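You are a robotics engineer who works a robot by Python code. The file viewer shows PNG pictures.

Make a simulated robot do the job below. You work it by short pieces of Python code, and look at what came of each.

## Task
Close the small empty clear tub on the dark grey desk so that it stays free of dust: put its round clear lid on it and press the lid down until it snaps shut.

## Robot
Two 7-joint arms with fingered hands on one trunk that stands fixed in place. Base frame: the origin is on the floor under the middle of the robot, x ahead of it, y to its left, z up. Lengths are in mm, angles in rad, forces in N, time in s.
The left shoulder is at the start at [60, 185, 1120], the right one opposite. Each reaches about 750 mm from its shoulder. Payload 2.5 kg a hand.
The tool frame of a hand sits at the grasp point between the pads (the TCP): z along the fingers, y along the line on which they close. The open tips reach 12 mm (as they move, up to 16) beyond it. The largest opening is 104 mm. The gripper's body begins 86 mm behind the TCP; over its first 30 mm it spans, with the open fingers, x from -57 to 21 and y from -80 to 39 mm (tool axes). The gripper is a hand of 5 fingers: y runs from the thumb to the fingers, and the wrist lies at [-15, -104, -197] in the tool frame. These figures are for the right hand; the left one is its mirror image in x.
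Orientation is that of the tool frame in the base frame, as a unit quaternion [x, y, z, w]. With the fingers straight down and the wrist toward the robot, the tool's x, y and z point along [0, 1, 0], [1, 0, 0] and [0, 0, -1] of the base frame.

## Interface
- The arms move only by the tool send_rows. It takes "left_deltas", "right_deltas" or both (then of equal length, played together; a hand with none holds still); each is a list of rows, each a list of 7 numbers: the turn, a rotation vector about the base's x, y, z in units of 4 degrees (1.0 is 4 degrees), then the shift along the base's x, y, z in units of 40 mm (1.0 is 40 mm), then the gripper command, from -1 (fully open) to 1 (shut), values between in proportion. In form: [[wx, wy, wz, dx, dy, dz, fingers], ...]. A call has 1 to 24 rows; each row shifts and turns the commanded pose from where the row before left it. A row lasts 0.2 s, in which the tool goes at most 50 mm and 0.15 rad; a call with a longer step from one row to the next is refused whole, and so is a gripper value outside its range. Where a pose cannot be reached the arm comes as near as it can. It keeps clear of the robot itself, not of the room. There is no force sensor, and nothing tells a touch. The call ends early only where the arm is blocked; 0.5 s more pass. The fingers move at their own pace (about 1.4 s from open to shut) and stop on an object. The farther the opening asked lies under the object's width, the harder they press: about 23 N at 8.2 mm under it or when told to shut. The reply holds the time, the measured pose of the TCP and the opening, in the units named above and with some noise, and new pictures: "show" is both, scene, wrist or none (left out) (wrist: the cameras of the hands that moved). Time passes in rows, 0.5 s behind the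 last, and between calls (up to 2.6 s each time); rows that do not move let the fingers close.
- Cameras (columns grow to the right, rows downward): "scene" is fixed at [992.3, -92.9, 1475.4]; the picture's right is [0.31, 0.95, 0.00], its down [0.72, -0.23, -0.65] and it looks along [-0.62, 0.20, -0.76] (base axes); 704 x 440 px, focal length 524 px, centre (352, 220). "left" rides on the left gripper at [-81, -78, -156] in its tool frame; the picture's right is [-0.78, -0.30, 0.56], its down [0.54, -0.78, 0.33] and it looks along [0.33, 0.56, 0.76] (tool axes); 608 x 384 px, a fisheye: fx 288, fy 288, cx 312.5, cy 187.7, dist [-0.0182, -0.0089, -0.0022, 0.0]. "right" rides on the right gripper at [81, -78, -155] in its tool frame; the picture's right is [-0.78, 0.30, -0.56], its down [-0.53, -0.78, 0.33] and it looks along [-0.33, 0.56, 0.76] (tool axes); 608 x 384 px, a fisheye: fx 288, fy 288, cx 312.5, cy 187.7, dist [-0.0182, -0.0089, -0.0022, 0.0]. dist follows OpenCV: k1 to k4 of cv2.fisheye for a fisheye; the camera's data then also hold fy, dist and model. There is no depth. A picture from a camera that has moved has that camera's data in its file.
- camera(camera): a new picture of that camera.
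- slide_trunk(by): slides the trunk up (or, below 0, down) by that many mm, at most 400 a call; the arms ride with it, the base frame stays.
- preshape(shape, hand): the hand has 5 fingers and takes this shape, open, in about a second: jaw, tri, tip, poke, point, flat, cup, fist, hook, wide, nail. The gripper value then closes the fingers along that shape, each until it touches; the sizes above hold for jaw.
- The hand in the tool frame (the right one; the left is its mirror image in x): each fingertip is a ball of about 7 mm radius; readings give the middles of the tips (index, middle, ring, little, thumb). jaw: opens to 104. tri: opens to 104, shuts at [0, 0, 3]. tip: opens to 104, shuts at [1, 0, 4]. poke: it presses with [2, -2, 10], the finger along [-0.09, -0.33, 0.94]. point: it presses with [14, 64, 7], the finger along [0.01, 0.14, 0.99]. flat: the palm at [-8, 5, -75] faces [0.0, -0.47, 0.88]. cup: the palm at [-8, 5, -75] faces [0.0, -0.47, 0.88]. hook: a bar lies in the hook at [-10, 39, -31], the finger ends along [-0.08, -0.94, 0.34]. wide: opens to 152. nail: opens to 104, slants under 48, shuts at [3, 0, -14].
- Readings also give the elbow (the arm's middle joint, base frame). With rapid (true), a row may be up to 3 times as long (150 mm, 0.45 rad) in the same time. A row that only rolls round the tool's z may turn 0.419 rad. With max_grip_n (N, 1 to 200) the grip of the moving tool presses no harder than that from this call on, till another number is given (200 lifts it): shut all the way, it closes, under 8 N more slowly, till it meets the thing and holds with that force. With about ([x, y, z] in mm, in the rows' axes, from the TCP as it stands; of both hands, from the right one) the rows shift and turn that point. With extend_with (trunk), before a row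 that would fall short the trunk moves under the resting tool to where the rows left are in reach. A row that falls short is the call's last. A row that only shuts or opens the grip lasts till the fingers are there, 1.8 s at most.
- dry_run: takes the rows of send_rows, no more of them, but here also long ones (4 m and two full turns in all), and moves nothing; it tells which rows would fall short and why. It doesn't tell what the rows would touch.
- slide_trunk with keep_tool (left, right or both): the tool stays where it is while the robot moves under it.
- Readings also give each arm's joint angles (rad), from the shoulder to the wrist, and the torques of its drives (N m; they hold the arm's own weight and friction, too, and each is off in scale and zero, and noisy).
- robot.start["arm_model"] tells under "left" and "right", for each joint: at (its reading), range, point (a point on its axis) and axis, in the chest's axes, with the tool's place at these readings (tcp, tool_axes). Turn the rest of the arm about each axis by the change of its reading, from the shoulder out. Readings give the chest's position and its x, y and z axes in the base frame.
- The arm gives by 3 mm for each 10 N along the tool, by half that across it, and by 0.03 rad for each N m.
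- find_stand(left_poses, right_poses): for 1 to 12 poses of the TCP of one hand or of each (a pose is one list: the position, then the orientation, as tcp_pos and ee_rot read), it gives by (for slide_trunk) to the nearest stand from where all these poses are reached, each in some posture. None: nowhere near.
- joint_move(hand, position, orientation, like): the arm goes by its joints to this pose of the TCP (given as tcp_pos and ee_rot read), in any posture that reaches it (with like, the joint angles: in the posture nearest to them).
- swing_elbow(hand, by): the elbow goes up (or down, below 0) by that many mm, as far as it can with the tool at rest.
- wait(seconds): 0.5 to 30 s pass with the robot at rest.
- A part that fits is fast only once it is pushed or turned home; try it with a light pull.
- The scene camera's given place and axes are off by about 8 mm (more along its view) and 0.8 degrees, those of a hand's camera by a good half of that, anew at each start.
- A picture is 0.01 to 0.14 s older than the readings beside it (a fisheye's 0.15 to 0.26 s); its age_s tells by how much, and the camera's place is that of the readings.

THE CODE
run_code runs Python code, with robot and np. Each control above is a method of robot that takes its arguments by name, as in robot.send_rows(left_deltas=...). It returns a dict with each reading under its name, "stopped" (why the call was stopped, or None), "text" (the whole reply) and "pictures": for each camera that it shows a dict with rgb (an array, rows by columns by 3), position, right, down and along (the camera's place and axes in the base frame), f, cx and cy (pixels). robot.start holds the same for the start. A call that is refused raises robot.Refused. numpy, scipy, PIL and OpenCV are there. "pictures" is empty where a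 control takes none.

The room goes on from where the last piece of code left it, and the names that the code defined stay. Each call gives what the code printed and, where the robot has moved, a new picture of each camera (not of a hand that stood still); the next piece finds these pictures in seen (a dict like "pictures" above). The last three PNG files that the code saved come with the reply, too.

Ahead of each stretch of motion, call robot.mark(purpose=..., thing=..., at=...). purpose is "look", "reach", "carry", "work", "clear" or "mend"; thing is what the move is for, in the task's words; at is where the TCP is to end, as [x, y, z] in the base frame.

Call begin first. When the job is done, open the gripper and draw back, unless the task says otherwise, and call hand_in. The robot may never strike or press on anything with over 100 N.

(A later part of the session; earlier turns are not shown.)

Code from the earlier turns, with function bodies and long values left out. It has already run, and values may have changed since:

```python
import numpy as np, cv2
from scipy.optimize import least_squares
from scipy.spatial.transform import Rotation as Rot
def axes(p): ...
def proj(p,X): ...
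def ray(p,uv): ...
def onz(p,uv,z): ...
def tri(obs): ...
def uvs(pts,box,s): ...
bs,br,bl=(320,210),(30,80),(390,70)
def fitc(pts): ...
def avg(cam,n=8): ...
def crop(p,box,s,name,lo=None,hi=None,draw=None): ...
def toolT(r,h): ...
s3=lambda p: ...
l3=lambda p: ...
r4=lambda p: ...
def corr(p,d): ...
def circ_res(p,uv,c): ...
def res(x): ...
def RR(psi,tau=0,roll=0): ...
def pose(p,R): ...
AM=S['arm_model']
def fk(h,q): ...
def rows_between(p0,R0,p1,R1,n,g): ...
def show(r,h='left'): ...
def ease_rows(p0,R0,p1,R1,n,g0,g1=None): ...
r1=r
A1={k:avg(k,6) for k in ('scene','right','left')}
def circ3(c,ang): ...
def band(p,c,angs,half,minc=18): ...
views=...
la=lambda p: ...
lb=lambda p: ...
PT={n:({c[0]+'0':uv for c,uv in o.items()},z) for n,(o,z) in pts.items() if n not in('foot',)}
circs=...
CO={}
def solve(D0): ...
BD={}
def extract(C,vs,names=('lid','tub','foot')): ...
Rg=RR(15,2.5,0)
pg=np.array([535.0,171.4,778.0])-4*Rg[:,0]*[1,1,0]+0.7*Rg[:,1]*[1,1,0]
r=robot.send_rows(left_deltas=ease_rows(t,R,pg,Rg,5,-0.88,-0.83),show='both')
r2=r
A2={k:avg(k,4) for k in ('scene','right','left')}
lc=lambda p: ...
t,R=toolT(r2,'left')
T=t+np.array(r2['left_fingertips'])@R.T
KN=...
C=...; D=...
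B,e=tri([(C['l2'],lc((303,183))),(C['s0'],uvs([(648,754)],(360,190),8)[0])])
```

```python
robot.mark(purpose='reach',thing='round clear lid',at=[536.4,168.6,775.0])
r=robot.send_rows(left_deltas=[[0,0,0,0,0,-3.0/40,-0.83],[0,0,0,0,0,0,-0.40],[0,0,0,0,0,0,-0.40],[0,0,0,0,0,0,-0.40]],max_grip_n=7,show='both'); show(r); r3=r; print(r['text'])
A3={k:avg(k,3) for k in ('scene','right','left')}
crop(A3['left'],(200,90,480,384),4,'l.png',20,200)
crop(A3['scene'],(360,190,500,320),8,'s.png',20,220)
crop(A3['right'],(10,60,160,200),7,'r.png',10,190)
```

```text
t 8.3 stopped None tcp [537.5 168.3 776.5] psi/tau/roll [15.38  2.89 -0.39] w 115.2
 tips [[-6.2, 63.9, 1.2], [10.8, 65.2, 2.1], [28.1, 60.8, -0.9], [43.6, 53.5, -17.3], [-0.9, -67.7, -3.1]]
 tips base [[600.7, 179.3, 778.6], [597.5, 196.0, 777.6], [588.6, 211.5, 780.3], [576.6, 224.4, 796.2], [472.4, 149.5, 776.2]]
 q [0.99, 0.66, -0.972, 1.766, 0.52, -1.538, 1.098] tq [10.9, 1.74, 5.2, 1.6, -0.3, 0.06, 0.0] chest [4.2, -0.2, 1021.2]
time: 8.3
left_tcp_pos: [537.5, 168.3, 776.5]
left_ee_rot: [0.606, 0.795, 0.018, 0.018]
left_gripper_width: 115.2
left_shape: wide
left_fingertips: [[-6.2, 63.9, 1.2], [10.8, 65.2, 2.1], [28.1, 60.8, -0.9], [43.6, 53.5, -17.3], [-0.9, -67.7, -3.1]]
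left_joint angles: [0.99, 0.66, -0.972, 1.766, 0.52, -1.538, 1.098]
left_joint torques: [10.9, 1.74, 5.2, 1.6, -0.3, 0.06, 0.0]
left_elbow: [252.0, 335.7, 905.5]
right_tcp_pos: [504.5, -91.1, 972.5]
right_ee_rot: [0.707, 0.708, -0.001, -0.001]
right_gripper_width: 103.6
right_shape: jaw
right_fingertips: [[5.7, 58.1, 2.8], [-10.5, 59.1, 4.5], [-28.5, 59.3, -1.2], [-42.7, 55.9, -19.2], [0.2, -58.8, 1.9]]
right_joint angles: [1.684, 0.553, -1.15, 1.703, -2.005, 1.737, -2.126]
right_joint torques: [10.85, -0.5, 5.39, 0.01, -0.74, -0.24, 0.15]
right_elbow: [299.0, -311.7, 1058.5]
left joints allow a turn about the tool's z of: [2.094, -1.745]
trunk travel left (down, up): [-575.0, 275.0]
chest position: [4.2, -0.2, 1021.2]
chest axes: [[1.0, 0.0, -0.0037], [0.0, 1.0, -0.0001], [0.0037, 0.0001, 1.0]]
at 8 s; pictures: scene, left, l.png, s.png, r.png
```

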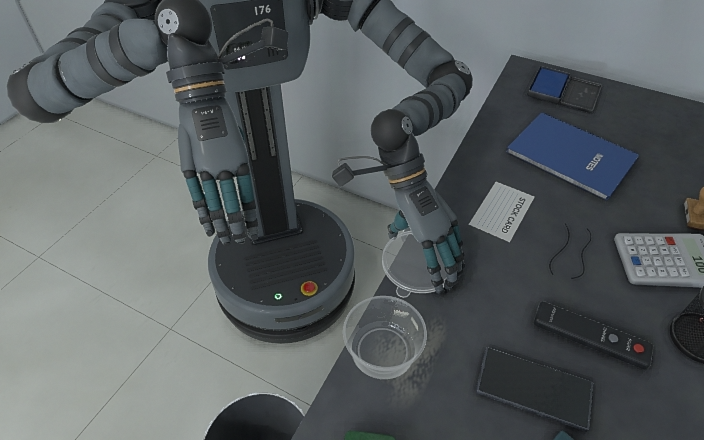

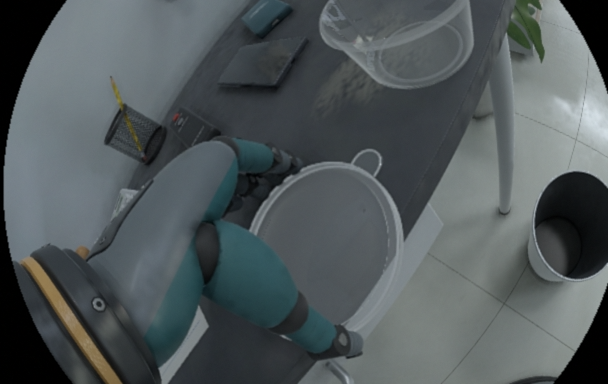

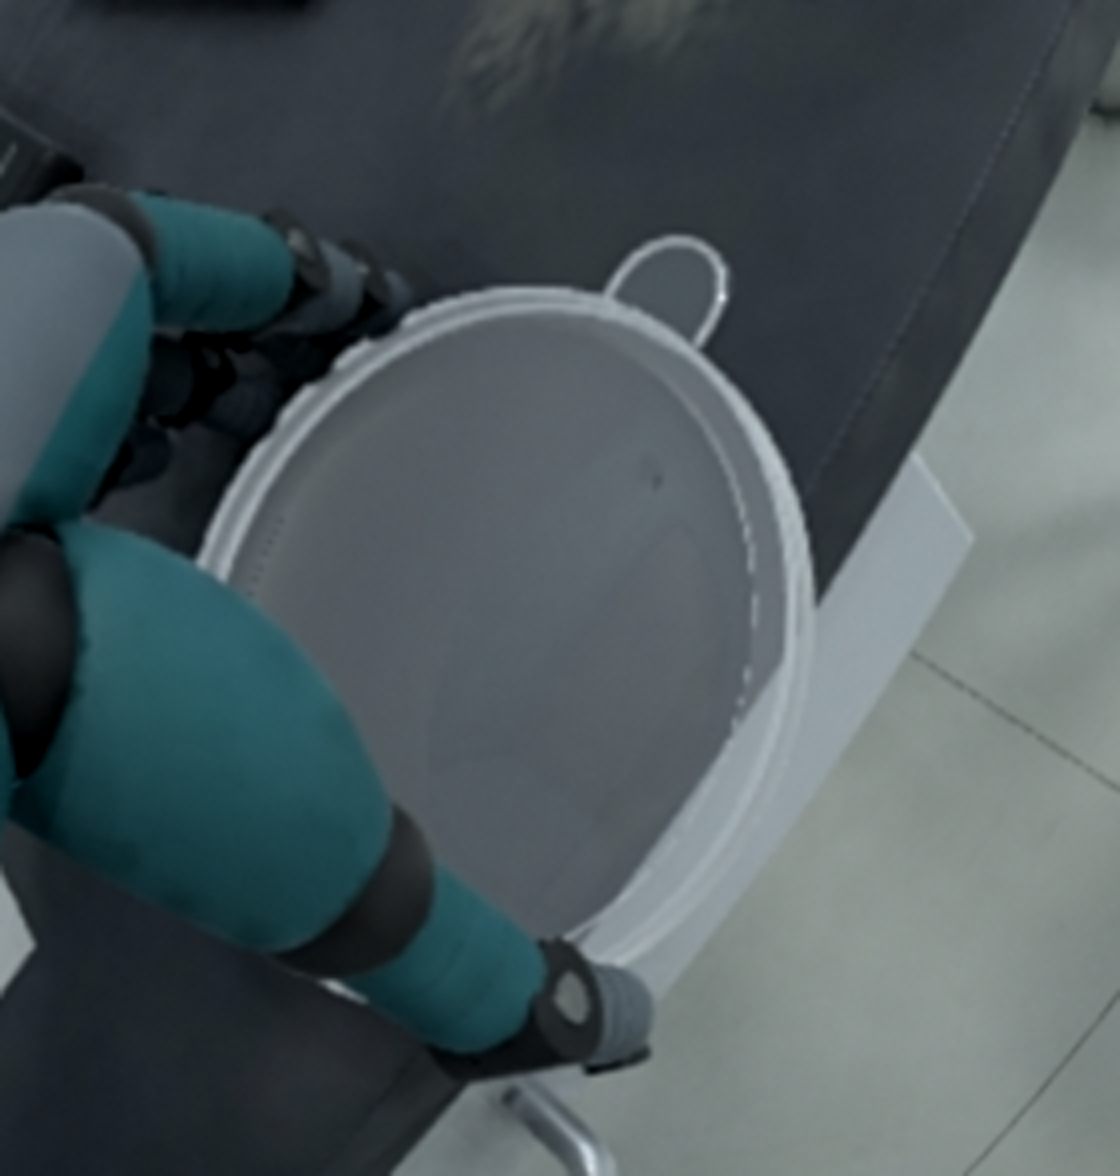

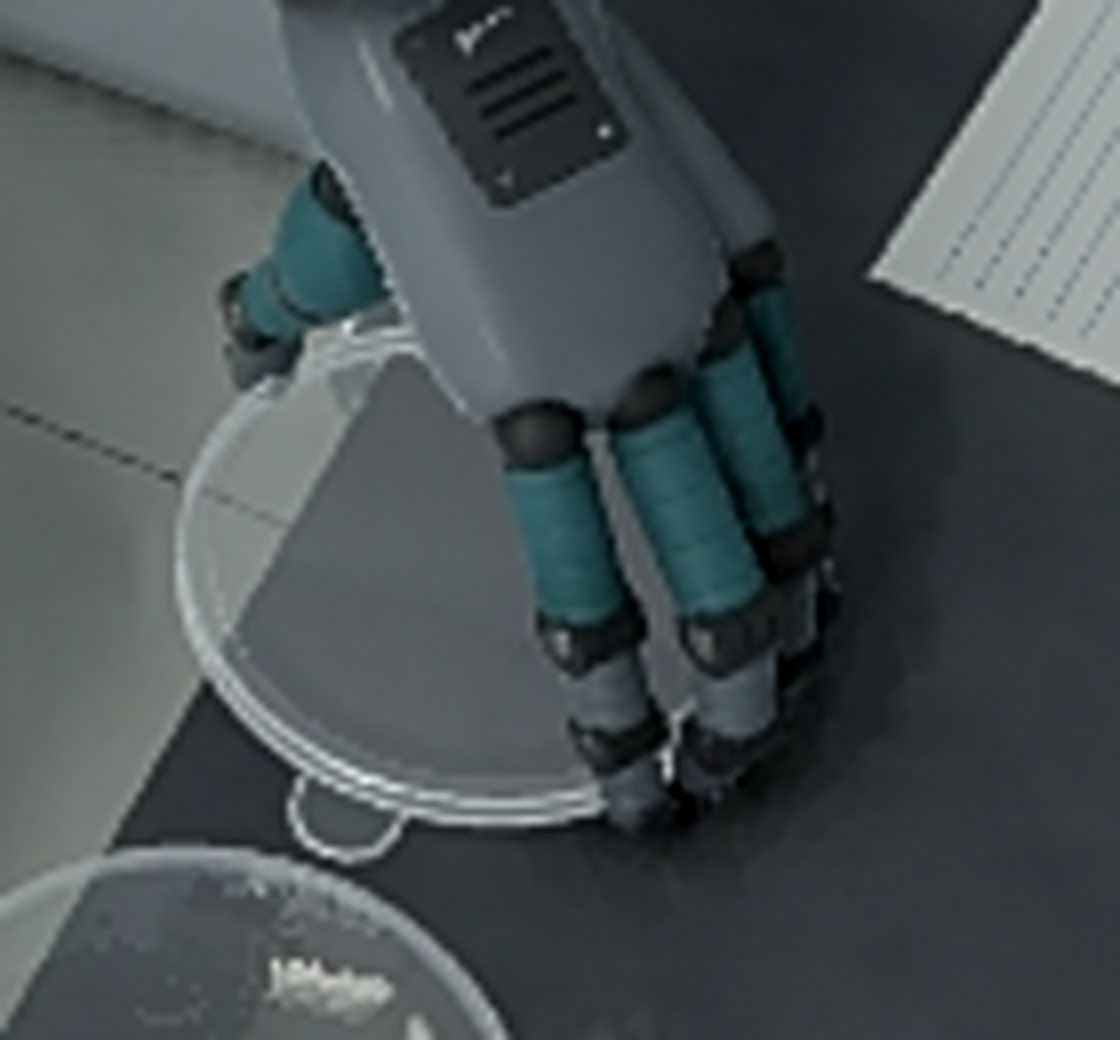

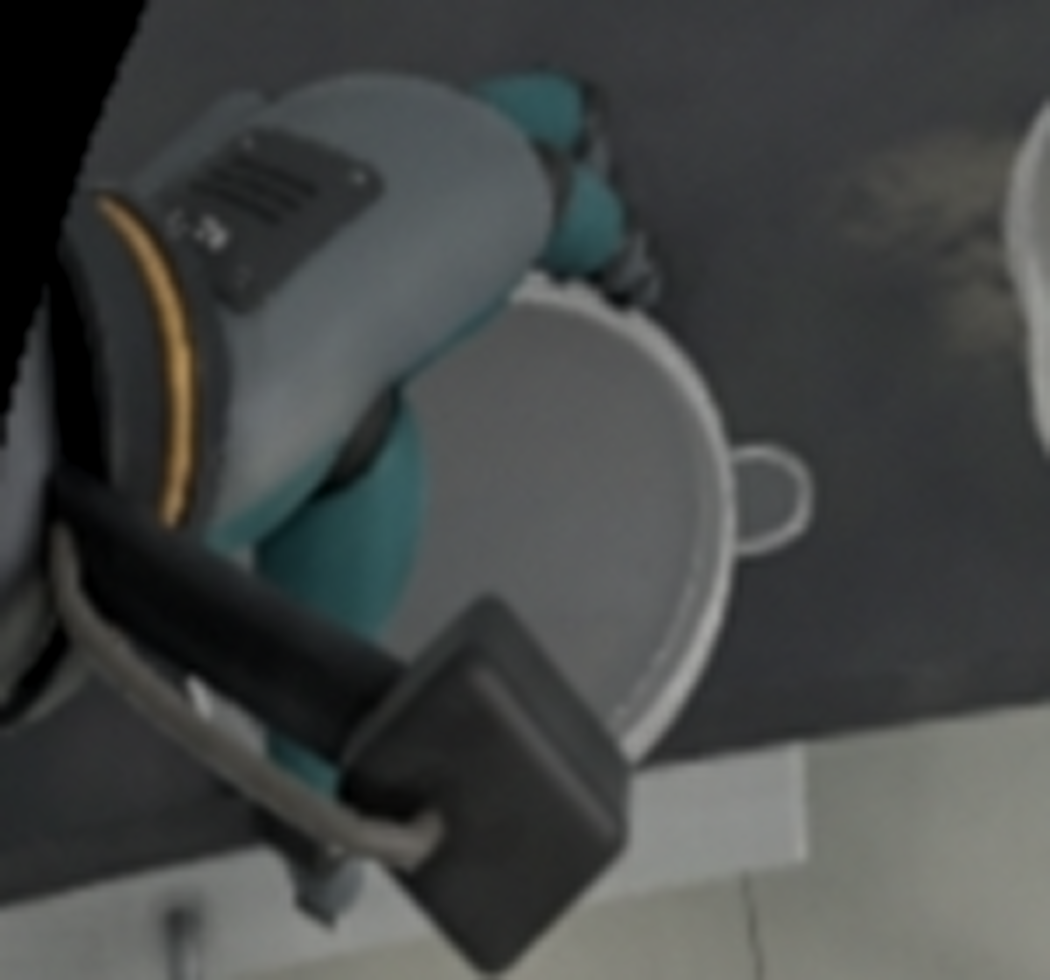

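```python
G=-0.40
robot.mark(purpose='carry',thing='round clear lid',at=[667,56,835])
r=robot.send_rows(left_deltas=[[0,0,0,0,0,d/40,G] for d in (4,7,9,9)],show='both'); show(r); r4_=r
A4={k:avg(k,3) for k in ('scene','right','left')}
crop(A4['left'],(200,90,480,384),4,'l.png',20,200)
crop(A4['scene'],(360,180,500,310),8,'s.png',20,220)
def cams_at(A): return {k:corr(A[k],D[k]) for k in A}
def circN(c,n,rad,ang):
    n=np.array(n)/np.linalg.norm(n); u=np.array([1.,0,0]); u-=n*(u@n); u/=np.linalg.norm(u); v=np.cross(n,u)
    return np.array(c)+rad*(np.outer(np.cos(ang),u)+np.outer(np.sin(ang),v))
def fit_lid(Cs,c0,rad=60.4,skip=None,its=2,verbose=True,fixn=False):
    x=np.r_[c0[:3],0,0].astype(float)
    def rs(p,uv,x):
        n=np.array([x[3],x[4],1.]); d=ray(p,uv); tt=((x[:3]-p['position'])@n)/(d@n); Q=p['position']+d*tt[:,None]
        return np.linalg.norm(Q-x[:3],axis=1)-rad
    for it in range(its):
        ob={}
        for k,p in Cs.items():
            sc=p['f']/np.linalg.norm(x[:3]-p['position'])
            b=band(p,np.r_[x[:3],rad],np.radians(np.arange(0,360,6)),4+5*sc,25)
            if len(b)==0: continue
            e=rs(p,b[:,1:3],x); ok=(np.abs(e-np.median(e))<(3 if it==0 else 1.5))&(b[:,3]<2.5+5.5*sc); ob[k]=b[ok][:,1:3]
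        s=least_squares(lambda x:np.concatenate([rs(Cs[k],uv,x)/(np.linalg.norm(x[:3]-Cs[k]['position'])/Cs[k]['f']*.4) for k,uv in ob.items()]+[x[3:]*(1e4 if fixn else 1)]),x,loss='soft_l1',x_scale='jac'); x=s.x
    if verbose: print('lid',x[:3].round(2),'normal tilt deg',np.degrees(x[3:]).round(2),{k:(len(uv),rs(Cs[k],uv,x).std().round(2)) for k,uv in ob.items()})
    return x,ob
for A,rr in ((A3,r3),(A4,r4_)):
    t,R=toolT(rr,'left'); Cs=cams_at(A); c0=t+R@[3.6,-1.5,1.0]
    for use in (['left'],['left','scene','right']):
        x,ob=fit_lid({k:Cs[k] for k in use},c0); print('  in tool',(R.T@(x[:3]-t)).round(2),np.degrees(R.T@np.r_[x[3:],1])[:2].round(2))
```

```text
t 9.5 stopped None tcp [536.5 167.6 803.7] psi/tau/roll [15.28  2.57 -0.34] w 106.2
 tips [[-5.3, 58.3, 3.2], [11.5, 59.9, 2.7], [28.1, 60.6, -0.2], [42.6, 58.2, -20.7], [-0.2, -61.3, 1.3]]
 tips base [[594.2, 177.9, 803.1], [591.3, 194.5, 803.6], [587.5, 210.7, 806.4], [580.4, 223.9, 826.7], [477.5, 151.3, 799.7]]
 q [1.065, 0.663, -0.963, 1.785, 0.588, -1.604, 1.087] tq [13.06, 1.2, 6.41, 1.69, -0.58, 0.34, -0.04] chest [4.4, 2.0, 1018.9]
lid [533.2  170.54 778.08] normal tilt deg [0.94 0.53] {'left': (27, np.float64(0.3))}
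  in tool [ 3.29 -3.47 -1.78] [-0.13  3.93]
lid [534.13 171.04 777.46] normal tilt deg [1.76 0.11] {'left': (27, np.float64(0.3)), 'scene': (22, np.float64(0.42)), 'right': (22, np.float64(0.72))}
  in tool [ 3.53 -2.47 -1.11] [-0.75  4.61]
lid [536.2  172.71 782.02] normal tilt deg [-0.21  1.46] {'left': (29, np.float64(0.29))}
  in tool [ 5.14  0.08 21.68] [1.12 2.75]
lid [539.42 173.6  770.2 ] normal tilt deg [-5.36  4.35] {'left': (4, np.float64(0.36)), 'scene': (9, np.float64(0.42)), 'right': (18, np.float64(0.35))}
  in tool [ 5.22  2.89 33.64] [ 5.26 -1.45]
at 9 s; pictures: scene, left, l.png, s.png
```

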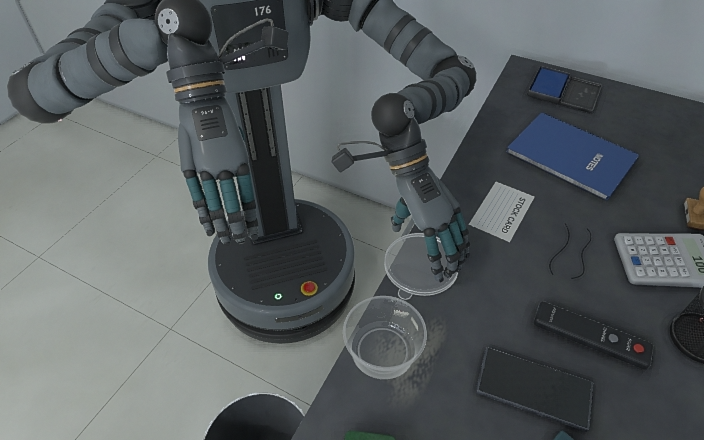

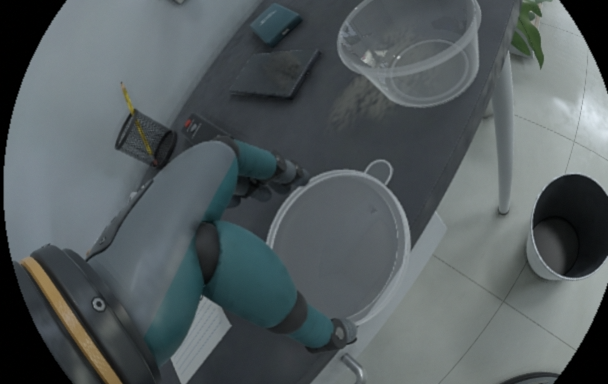

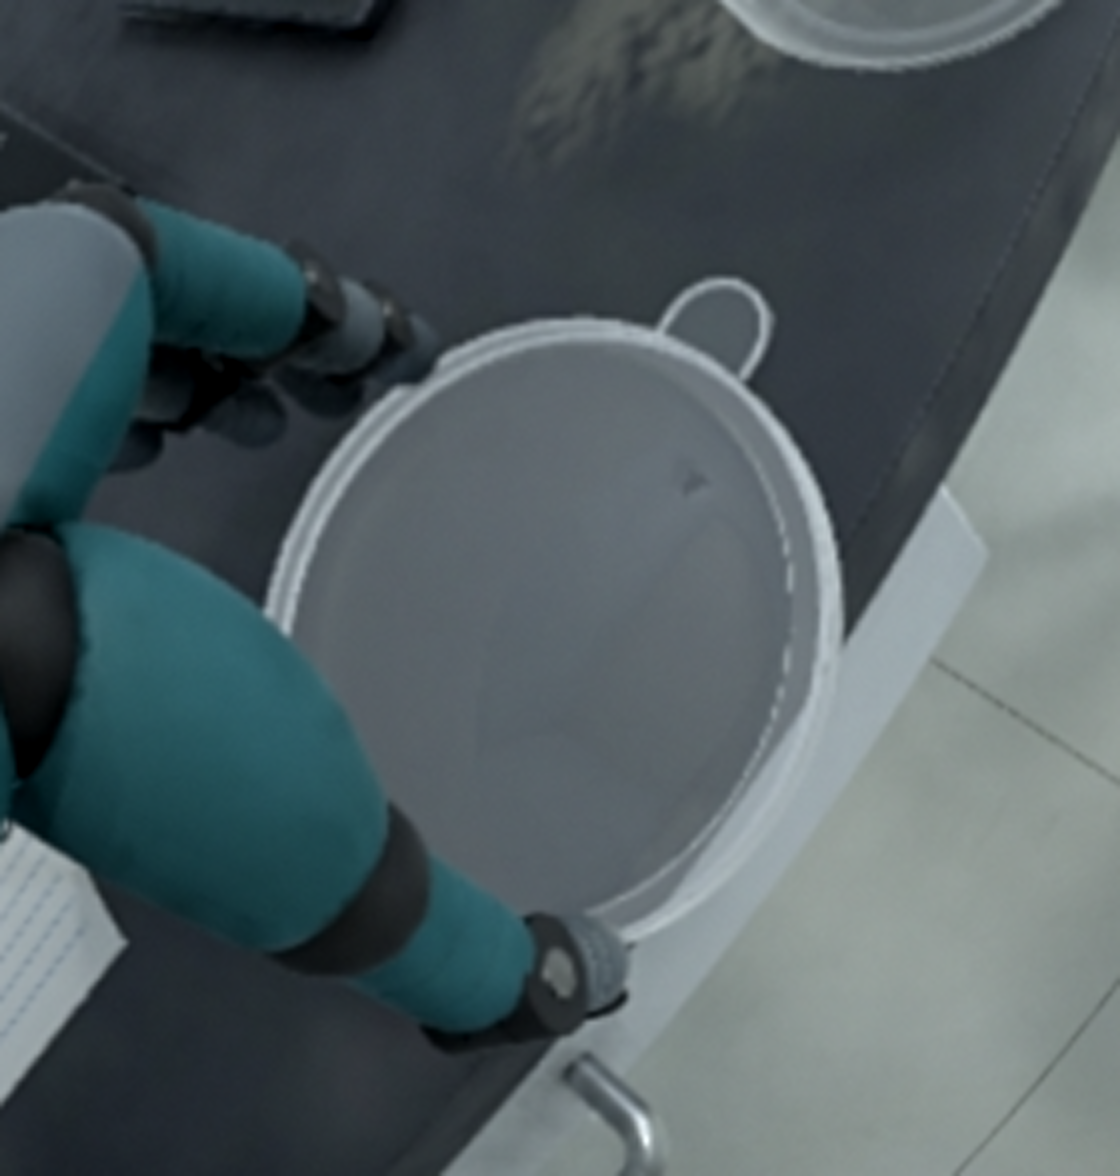

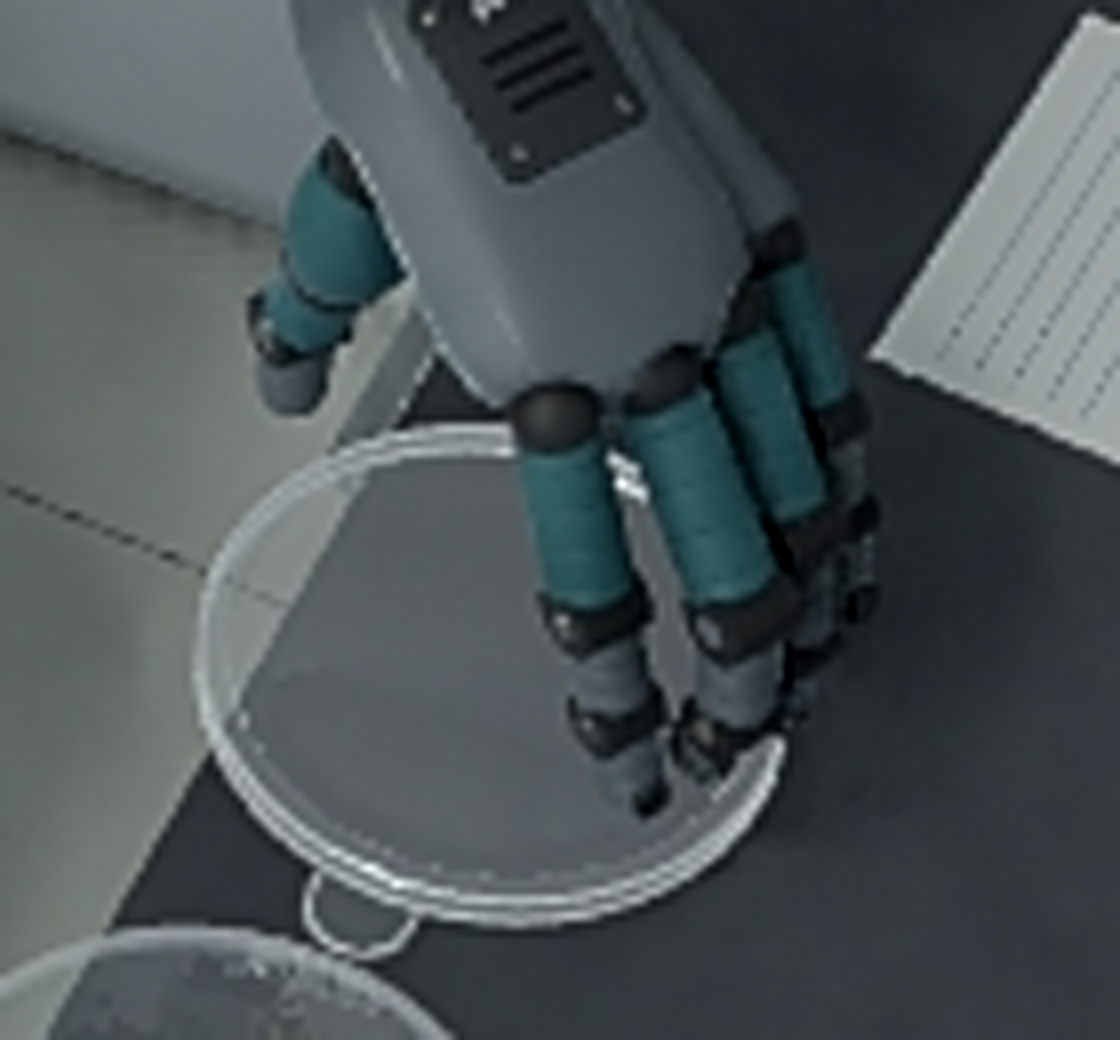

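```python
Cs=cams_at(A4)
for use in (['left'],['scene'],['right'],['left','scene','right']):
    x,ob=fit_lid({k:Cs[k] for k in use},[538,174,775.2],fixn=True,its=3)
    print([np.round(fitc(onz(Cs[k],ob[k],775.2)),2).tolist() for k in ob])
zd=771.2
e_s=onz(Cs['scene'],uvs([(0,1075),(150,820),(330,510),(420,330),(545,125)],bs,6),zd)
e_s2=onz(Cs['scene'],uvs([(35,835),(165,610),(220,520),(290,400),(405,185),(450,115),(515,0)],(370,220),11),zd)
C3=cams_at(A3); C2=cams_at(A2)
e_l=onz(C2['left'],uvs([(1030,110),(925,318),(830,480)],(200,90),4),zd)
n=np.array([.706,.708]);
for e in (e_s,e_s2,e_l): print(e[:,:2].round(1).tolist(),(e[:,:2]@n).round(1))
print('lid centre along n',x[:2]@n)
t,R=toolT(r3,'left')
B,e=tri([(C3['left'],lc((568,997))),(C3['scene'],uvs([(236,315)],(360,190),8)[0])]); print('thumb joint',R.T@(B-t),e)
B,e=tri([(C3['left'],lc((365,283))),(C3['scene'],uvs([(585,738)],(360,190),8)[0])]); print('index dip',R.T@(B-t),e)
crop(A4['left'],(330,150,430,330),7,'l.png',40,200)
crop(A4['left'],(255,155,355,255),10,'l2.png',40,200)
```

```text
lid [538.85 174.12 778.28] normal tilt deg [-0. -0.] {'left': (29, np.float64(0.34))}
[[539.75, 175.91, 61.48, 0.34]]
lid [539.49 173.83 774.99] normal tilt deg [-0.  0.] {'scene': (29, np.float64(0.17))}
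[[539.62, 173.74, 60.39, 0.17]]
lid [540.36 175.07 772.12] normal tilt deg [-0. -0.] {'right': (25, np.float64(0.21))}
[[539.44, 173.44, 59.85, 0.21]]
lid [540.19 174.87 776.34] normal tilt deg [-0. -0.] {'left': (29, np.float64(0.44)), 'scene': (30, np.float64(0.81)), 'right': (14, np.float64(0.94))}
[[539.75, 175.91, 61.46, 0.34], [539.5, 174.01, 60.58, 0.39], [539.52, 173.62, 59.7, 0.56]]
[[694.6, -44.6], [643.4, 8.1], [572.4, 80.5], [524.8, 124.0], [466.8, 185.0]] [458.8 460.  461.1 458.3 460.5]
[[573.1, 77.1], [541.9, 108.7], [529.0, 122.3], [511.2, 140.5], [477.1, 173.2], [465.9, 185.4], [446.6, 204.7]] [459.2 459.5 460.1 460.4 459.5 460.2 460.2]
[[592.5, 57.9], [563.8, 86.0], [543.6, 106.6]] [459.3 458.9 459.3]
lid centre along n 505.1808297087176
thumb joint [-11.1107043  -65.98137842 -28.30887499] [array([-0.2,  0.1]), array([-0.1,  0.1])]
index dip [-13.85226101  54.46127546 -16.19225981] [array([ 0.7, -0.2]), array([ 0.3, -0.2])]
at 9 s; pictures: l.png, l2.png
```

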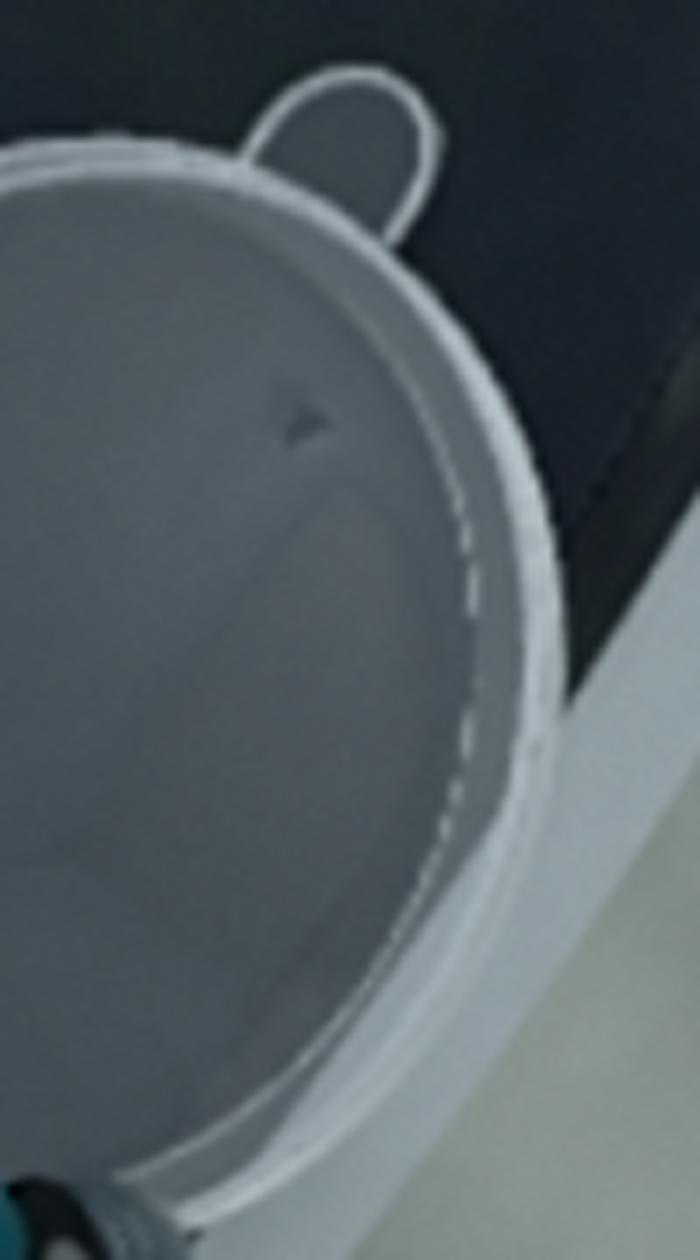

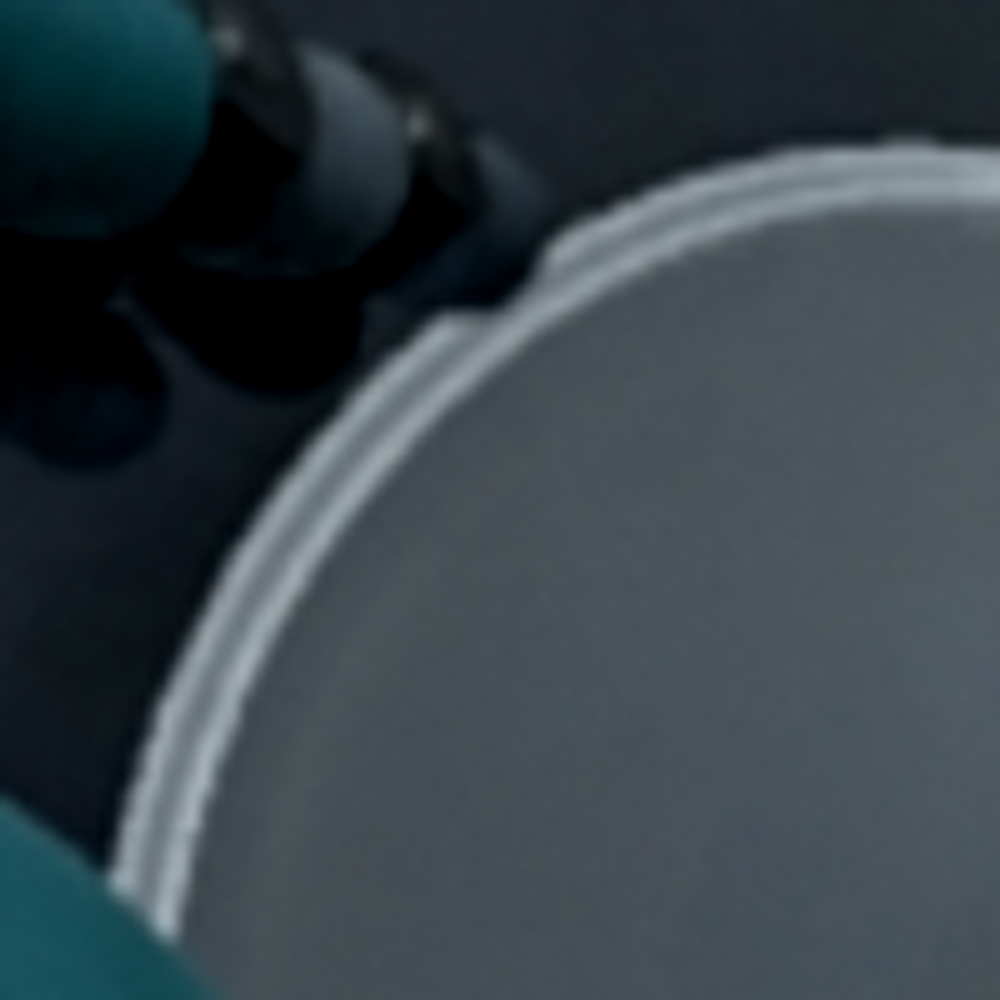

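```python
rl=r4_
tL,RL=toolT(rl,'left'); tR,RRt=toolT(rl,'right')
n3=np.array([.706,.708,0]); n3/=np.linalg.norm(n3)
lidc=np.array([539.5,173.8,776.5])
Rp=RR(45,90); ppre=lidc-n3*(57+30)
pLp,RLp=np.array([545,250,950.]),RR(-15,10)
N=16
Lrows=ease_rows(tL,RL,pLp,RLp,7,G)+[[0,0,0,0,0,0,G]]*(N-7)
Rrows=ease_rows(tR,RRt,ppre,Rp,N,-1,0.45)
print(np.abs(np.linalg.norm(np.array(Rrows)[:,:3],axis=1)).max()*4)
d=robot.dry_run(left_deltas=Lrows,right_deltas=Rrows); print(d['text']); print(d.keys())
Rq=RR(28,90); m=Rq[:,2]; tubc=np.array([667,58.9,0])
rows=rows_between(tR,RRt,ppre,Rp,14,0.4)+rows_between(ppre,Rp,lidc-57*n3,Rp,1,.4)+rows_between(lidc-57*n3,Rp,lidc-57*n3+[0,0,80],Rp,2,.4)+rows_between(lidc-57*n3+[0,0,80],Rp,tubc-72*m+[0,0,856],Rq,4,.4)+rows_between(tubc-72*m+[0,0,856],Rq,tubc-60*m+[0,0,828],Rq,2,.4)
d=robot.dry_run(right_deltas=rows,left_deltas=Lrows+[[0,0,0,0,0,0,G]]*(len(rows)-N)); print(d['text'])
```

```text
7.6737525722314315
right hand would fall short: row 7, 8, 9, 10, 11, 12, 13, 14, 15, 16 (row 7: joint 5 at its end (1 is at the shoulder); short by 11.0 mm and 0.07 rad; another posture of the arm reaches the last pose; with extend_with the robot looks for a place from which the rows are in reach)
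left fingertips at the last pose, as now bent (base frame): [[600.0, 228.0, 958.0], [605.0, 244.0, 958.0], [610.0, 260.0, 961.0], [608.0, 277.0, 981.0], [487.0, 265.0, 939.0]]
right fingertips at the last pose, as now bent (base frame): [[473.0, 119.0, 836.0], [486.0, 107.0, 837.0], [495.0, 93.0, 837.0], [492.0, 69.0, 835.0], [477.0, 114.0, 719.0]]
dict_keys(['stopped', 'text', 'right hand would fall short', 'left fingertips at the last pose, as now bent (base frame)', 'right fingertips at the last pose, as now bent (base frame)', 'pictures'])
right hand would fall short: row 6, 7, 8, 9, 10, 11, 12, 13, 14 (row 6: joint 5 at its end (1 is at the shoulder); short by 14.0 mm and 0.087 rad; another posture of the arm reaches the last pose; with extend_with the robot looks for a place from which the rows are in reach)
left fingertips at the last pose, as now bent (base frame): [[600.0, 228.0, 958.0], [605.0, 244.0, 958.0], [610.0, 260.0, 961.0], [608.0, 277.0, 981.0], [487.0, 265.0, 939.0]]
right fingertips at the last pose, as now bent (base frame): [[611.0, 38.0, 887.0], [620.0, 23.0, 888.0], [624.0, 6.0, 888.0], [615.0, -16.0, 886.0], [613.0, 32.0, 770.0]]
at 9 s; pictures: scene
```

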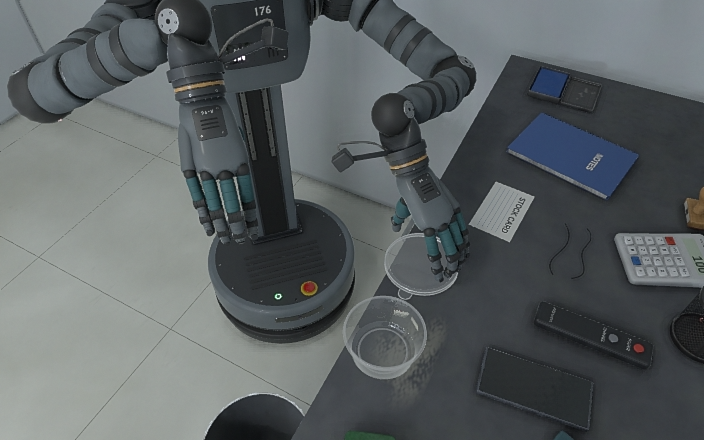

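```python
def fkb(h,q,chest):
    p,R,js=fk(h,q); return p+chest,R,[j+chest for j in js]
chest=np.array(rl['chest position'])
for h in ('left','right'):
    p,R,_=fkb(h,rl[h+'_joint angles'],chest); t,Rm=toolT(rl,h); print(h,(p-t).round(1),np.degrees(Rot.from_matrix(R@Rm.T).as_rotvec()).round(2))
def ik(h,p,R,q0,chest,w=0.02):
    rg=np.array(AM[h]['range']); q0=np.clip(q0,rg[:,0]+.06,rg[:,1]-.06)
    def f(q):
        a,B,_=fkb(h,q,chest); return np.r_[(a-p),Rot.from_matrix(B@R.T).as_rotvec()*200,w*(q-q0)*10]
    s=least_squares(f,q0,bounds=(rg[:,0]+.05,rg[:,1]-.05)); return s.x,np.linalg.norm(s.fun[:6])
rng=np.random.default_rng(0)
for h in ('right','left'):
  qn=np.array(rl[h+'_joint angles']); print(h,'now',qn)
  for dz in (0,-150):
    sols=[]
    for k in range(14):
        rg=np.array(AM[h]['range']); q0=rng.uniform(rg[:,0],rg[:,1]); q0[:4]=qn[:4]*[.5,.5,1,1]+rng.normal(0,.3,4)
        q,e=ik(h,ppre,Rp,q0,chest+[0,0,dz])
        if e<1: sols.append(q)
    for q in sorted(sols,key=lambda q:np.linalg.norm(q-qn))[:6]: print(' ',dz,q.round(2),fkb(h,q,chest+[0,0,dz])[2][3].round())
# left hand, straight rows
for psi in (45,30,15):
    Rx=RR(psi,90); px=lidc-n3*57-Rx[:,2]*35
    mid=np.array([470,140,840.])
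    rows=rows_between(tL,RL,mid,RR(psi,45),7,.4)+rows_between(mid,RR(psi,45),px,Rx,7,.4)
    print(psi,robot.dry_run(left_deltas=rows)['text'][:300])
```

```text
left [-3.   0.5  5.4] [-0.03 -0.46 -0.06]
right [-5.3  1.7  4.5] [-0.02 -0.64  0.02]
right now [ 1.688  0.552 -1.148  1.703 -2.004  1.738 -2.126]
  0 [ 0.46  0.14 -1.11  1.05  0.58  1.02 -0.07] [ 189. -204.  782.]
  0 [ 0.17 -0.25 -0.2   1.05 -0.65  1.04  0.53] [ 124. -114.  765.]
  0 [ 0.16 -0.35 -0.01  1.05 -0.88  1.12  0.62] [120. -90. 772.]
  0 [ 0.66  0.19 -1.5   1.05  1.    1.17 -0.23] [ 226. -216.  808.]
  0 [ 0.67  0.19 -1.53  1.05  1.03  1.19 -0.24] [ 228. -216.  810.]
  0 [ 0.79  0.19 -1.76  1.05  1.25  1.3  -0.29] [ 249. -214.  828.]
  -150 [ 0.34  0.13 -0.72  1.69  0.28  0.37  0.06] [ 164. -206.  620.]
  -150 [ 0.28  0.06 -0.63  1.69 -0.04  0.36  0.32] [ 151. -189.  614.]
  -150 [ 0.23 -0.02 -0.54  1.69 -0.39  0.38  0.6 ] [ 138. -168.  610.]
  -150 [ 0.2  -0.07 -0.49  1.69 -0.56  0.41  0.74] [ 132. -156.  609.]
  -150 [ 0.19 -0.09 -0.47  1.69 -0.63  0.42  0.79] [ 129. -152.  609.]
  -150 [ 0.1  -0.31 -0.26  1.69 -1.12  0.61  1.11] [107. -97. 617.]
left now [ 1.065  0.663 -0.963  1.785  0.588 -1.604  1.087]
  0 [ 0.49  0.01 -1.24  0.97 -1.63 -1.96  1.78] [194. 170. 785.]
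  0 [ 0.26 -0.15 -0.7   0.97 -2.15 -1.68  1.87] [144. 133. 767.]
  0 [ 0.21 -0.22 -0.54  0.97 -2.31 -1.61  1.93] [132. 118. 768.]
  0 [ 0.15 -0.34 -0.28  0.97 -2.58 -1.52  2.04] [119.  90. 773.]
  0 [ 0.15 -0.35 -0.27  0.97  0.54  1.51 -1.1 ] [118.  88. 774.]
  0 [ 0.16 -0.34 -0.3   0.97  0.58  1.52 -1.11] [119.  92. 773.]
  -150 [ 0.76  0.22 -1.36  1.63 -1.51 -1.96  1.21] [247. 226. 678.]
  -150 [ 0.55  0.15 -1.1   1.63 -1.71 -1.73  1.22] [209. 208. 644.]
  -150 [ 0.48  0.11 -1.01  1.63 -1.79 -1.65  1.24] [195. 198. 635.]
  -150 [ 0.41  0.06 -0.92  1.63 -1.87 -1.56  1.26] [179. 186. 626.]
  -150 [ 0.41  0.06 -0.92  1.63 -1.87 -1.56  1.26] [179. 186. 626.]
  -150 [ 0.2  -0.15 -0.64  1.63 -2.16 -1.28  1.39] [130. 135. 613.]
45 every row is in reach
left fingertips at the last pose, as now bent (base frame): [[480.0, 105.0, 836.0], [468.0, 117.0, 837.0], [454.0, 127.0, 838.0], [429.0, 124.0, 835.0], [475.0, 109.0, 716.0]]
30 every row is in reach
left fingertips at the last pose, as now bent (base frame): [[474.0, 112.0, 836.0], [466.0, 126.0, 837.0], [454.0, 140.0, 838.0], [430.0, 143.0, 835.0], [470.0, 116.0, 716.0]]
15 every row is in reach
left fingertips at the last pose, as now bent (base frame): [[469.0, 119.0, 836.0], [465.0, 135.0, 837.0], [458.0, 151.0, 838.0], [434.0, 160.0, 835.0], [466.0, 124.0, 716.0]]
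at 9 s; pictures: scene
```

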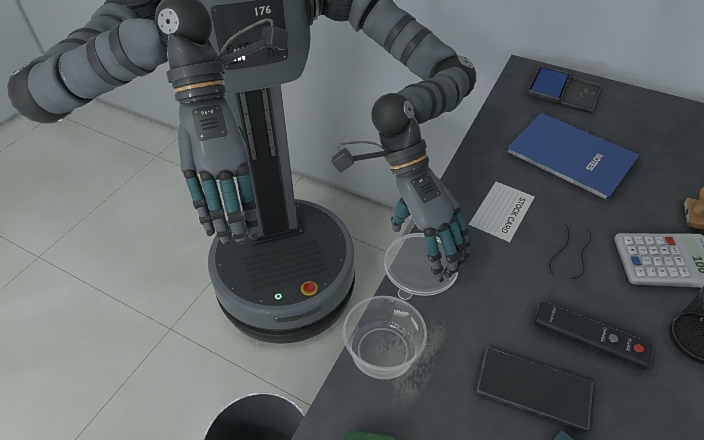

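```python
robot.mark(purpose='mend',thing='round clear lid',at=[499,134,777])
r=robot.preshape(shape='tri',hand='left'); show(r); r5=r
def bez_rows(Ps,R0,R1,n,g0,g1,gspan=(0,1),rspan=(0,1),ease=.5):
    Ps=np.array(Ps,float); from math import comb
    s=np.linspace(0,1,n+1); s=(1-ease)*s+ease*(3*s**2-2*s**3); m=len(Ps)-1
    pos=sum(comb(m,k)*np.outer(s**k*(1-s)**(m-k),Ps[k]) for k in range(m+1))
    w=Rot.from_matrix(R1@R0.T).as_rotvec(); sr=np.clip((s-rspan[0])/(rspan[1]-rspan[0]),0,1); g=g0+(g1-g0)*np.clip((s-gspan[0])/(gspan[1]-gspan[0]),0,1)
    rows=[[*map(float,np.degrees(w)*(sr[i+1]-sr[i])/4),*map(float,(pos[i+1]-pos[i])/40),float(g[i+1])] for i in range(n)]
    return rows,[(pos[i],Rot.from_rotvec(w*sr[i]).as_matrix()@R0,g[i]) for i in range(n+1)]
def hull(g):
    o=52*(1-g)/2+7.5
    return [((0,-o,9),8),((0,-o-8,-18),11),((0,-min(o+15,55),-50),14),((0,-52,-90),28),((0,-65,-125),30),((-8,o,9),8),((9,o,9),8),((28,60,3),8),((43,57,-19),8),((30,15,-40),9),((-81,-78,-156),35),((15,-104,-197),45)]
def clear(poses):
    for p,R,g in poses:
        best=1e9
        for c,rad in hull(g):
            X=p+R@c; s=X@n3
            dd=np.hypot(max(460-s,0),max(X[2]-771,0))-rad
            dl=np.hypot(max(np.hypot(*(X[:2]-lidc[:2]))-61,0),max(X[2]-779,771-X[2],0))-rad
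            best=min(best,dd,dl)
        print(p.round(),round(g,2),round(best,1),end=' | ')
    print()
tL,RL=toolT(r5,'left'); Rp=RR(35,90)
ppre=lidc-n3*52-Rp[:,2]*(6+28)
rows,poses=bez_rows([tL,[515,158,845],[468,116,825],ppre],RL,Rp,14,-1,0.45,gspan=(0,.8)); clear(poses)
print(robot.dry_run(left_deltas=rows)['text'])
```

```text
t 10.4 stopped None tcp [536.6 167.5 803.6] psi/tau/roll [15.28  2.57 -0.34] w 93.4
 tips [[-8.8, 58.2, 1.9], [9.3, 59.0, 3.0], [24.9, -7.1, -50.4], [36.5, -8.8, -56.8], [-0.1, -58.7, 0.7]]
 tips base [[595.1, 174.3, 804.4], [591.1, 192.0, 803.2], [520.9, 189.3, 853.5], [516.0, 200.1, 859.7], [480.1, 152.0, 800.3]]
 q [1.065, 0.663, -0.963, 1.785, 0.586, -1.604, 1.087] tq [12.89, 1.59, 6.27, 1.95, -0.58, 0.25, -0.04] chest [4.4, 2.0, 1019.0]
[537. 168. 804.] -1.0 5.2 | [534. 166. 809.] -0.92 6.7 | [530. 164. 814.] -0.82 8.2 | [524. 160. 819.] -0.7 9.3 | [518. 156. 823.] -0.56 10.1 | [510. 151. 826.] -0.41 10.4 | [503. 145. 826.] -0.25 10.5 | [495. 138. 824.] -0.09 10.4 | [488. 132. 820.] 0.07 10.4 | [483. 127. 814.] 0.22 10.5 | [478. 123. 806.] 0.37 10.6 | [476. 120. 798.] 0.45 11.2 | [474. 118. 790.] 0.45 11.3 | [474. 118. 783.] 0.45 12.6 | [475. 117. 776.] 0.45 14.7 | 
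every row is in reach
left fingertips at the last pose, as now bent (base frame): [[481.0, 110.0, 835.0], [472.0, 126.0, 836.0], [419.0, 108.0, 769.0], [407.0, 113.0, 768.0], [476.0, 117.0, 718.0]]
at 10 s; pictures: scene, left
```

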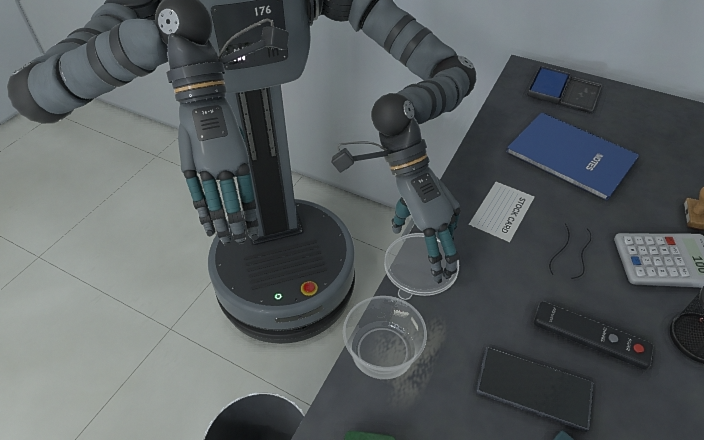

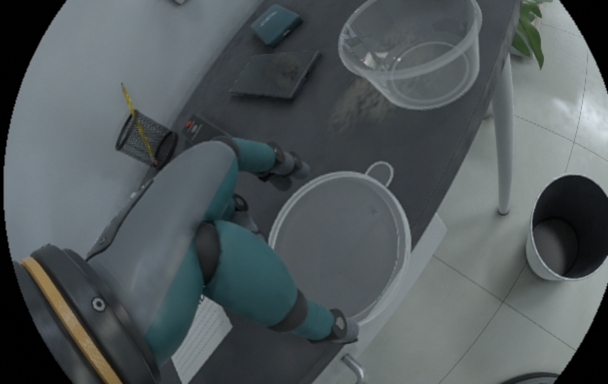

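```python
rows,poses=bez_rows([tL,[518,160,858],[466,114,832],ppre],RL,Rp,14,-1,0.45,gspan=(0,.8)); clear(poses)
r=robot.send_rows(left_deltas=rows,show='both'); show(r); r6=r; print(ppre)
A6={k:avg(k,4) for k in ('scene','right','left')}
crop(A6['left'],(180,110,480,330),4,'l.png',10,220)
crop(A6['scene'],(330,180,470,310),8,'s.png',20,220)
crop(A6['right'],(10,80,160,240),7,'r.png',10,190)
```

```text
[537. 168. 804.] -1.0 5.2 | [534. 166. 810.] -0.92 8.2 | [530. 164. 817.] -0.82 11.3 | [525. 161. 824.] -0.7 14.0 | [519. 157. 830.] -0.56 15.8 | [511. 151. 833.] -0.41 16.8 | [503. 145. 833.] -0.25 16.8 | [495. 138. 831.] -0.09 16.0 | [488. 132. 826.] 0.07 14.9 | [482. 127. 819.] 0.22 13.5 | [478. 122. 811.] 0.37 12.3 | [475. 119. 801.] 0.45 11.9 | [474. 118. 792.] 0.45 11.6 | [474. 117. 783.] 0.45 12.4 | [475. 117. 776.] 0.45 14.7 | 
t 15.7 stopped None tcp [475.7 116.3 777.4] psi/tau/roll [-135.85   89.74  171.02] w 29.7
 tips [[-9.4, 21.9, 3.6], [9.2, 22.2, 4.6], [24.6, -7.6, -55.0], [37.0, -7.4, -60.4], [-0.4, -21.5, 2.5]]
 tips base [[484.0, 110.6, 799.3], [474.1, 126.4, 799.6], [416.6, 104.8, 769.6], [405.0, 111.8, 769.8], [478.0, 117.5, 755.9]]
 q [0.517, 0.192, -1.407, 1.199, -1.555, -1.943, 1.801] tq [9.2, -0.33, 3.1, 2.97, -0.63, -0.07, -0.04] chest [3.4, -0.5, 1019.9]
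[474.93132245 117.47687752 776.5       ]
at 16 s; pictures: scene, left, l.png, s.png, r.png
```

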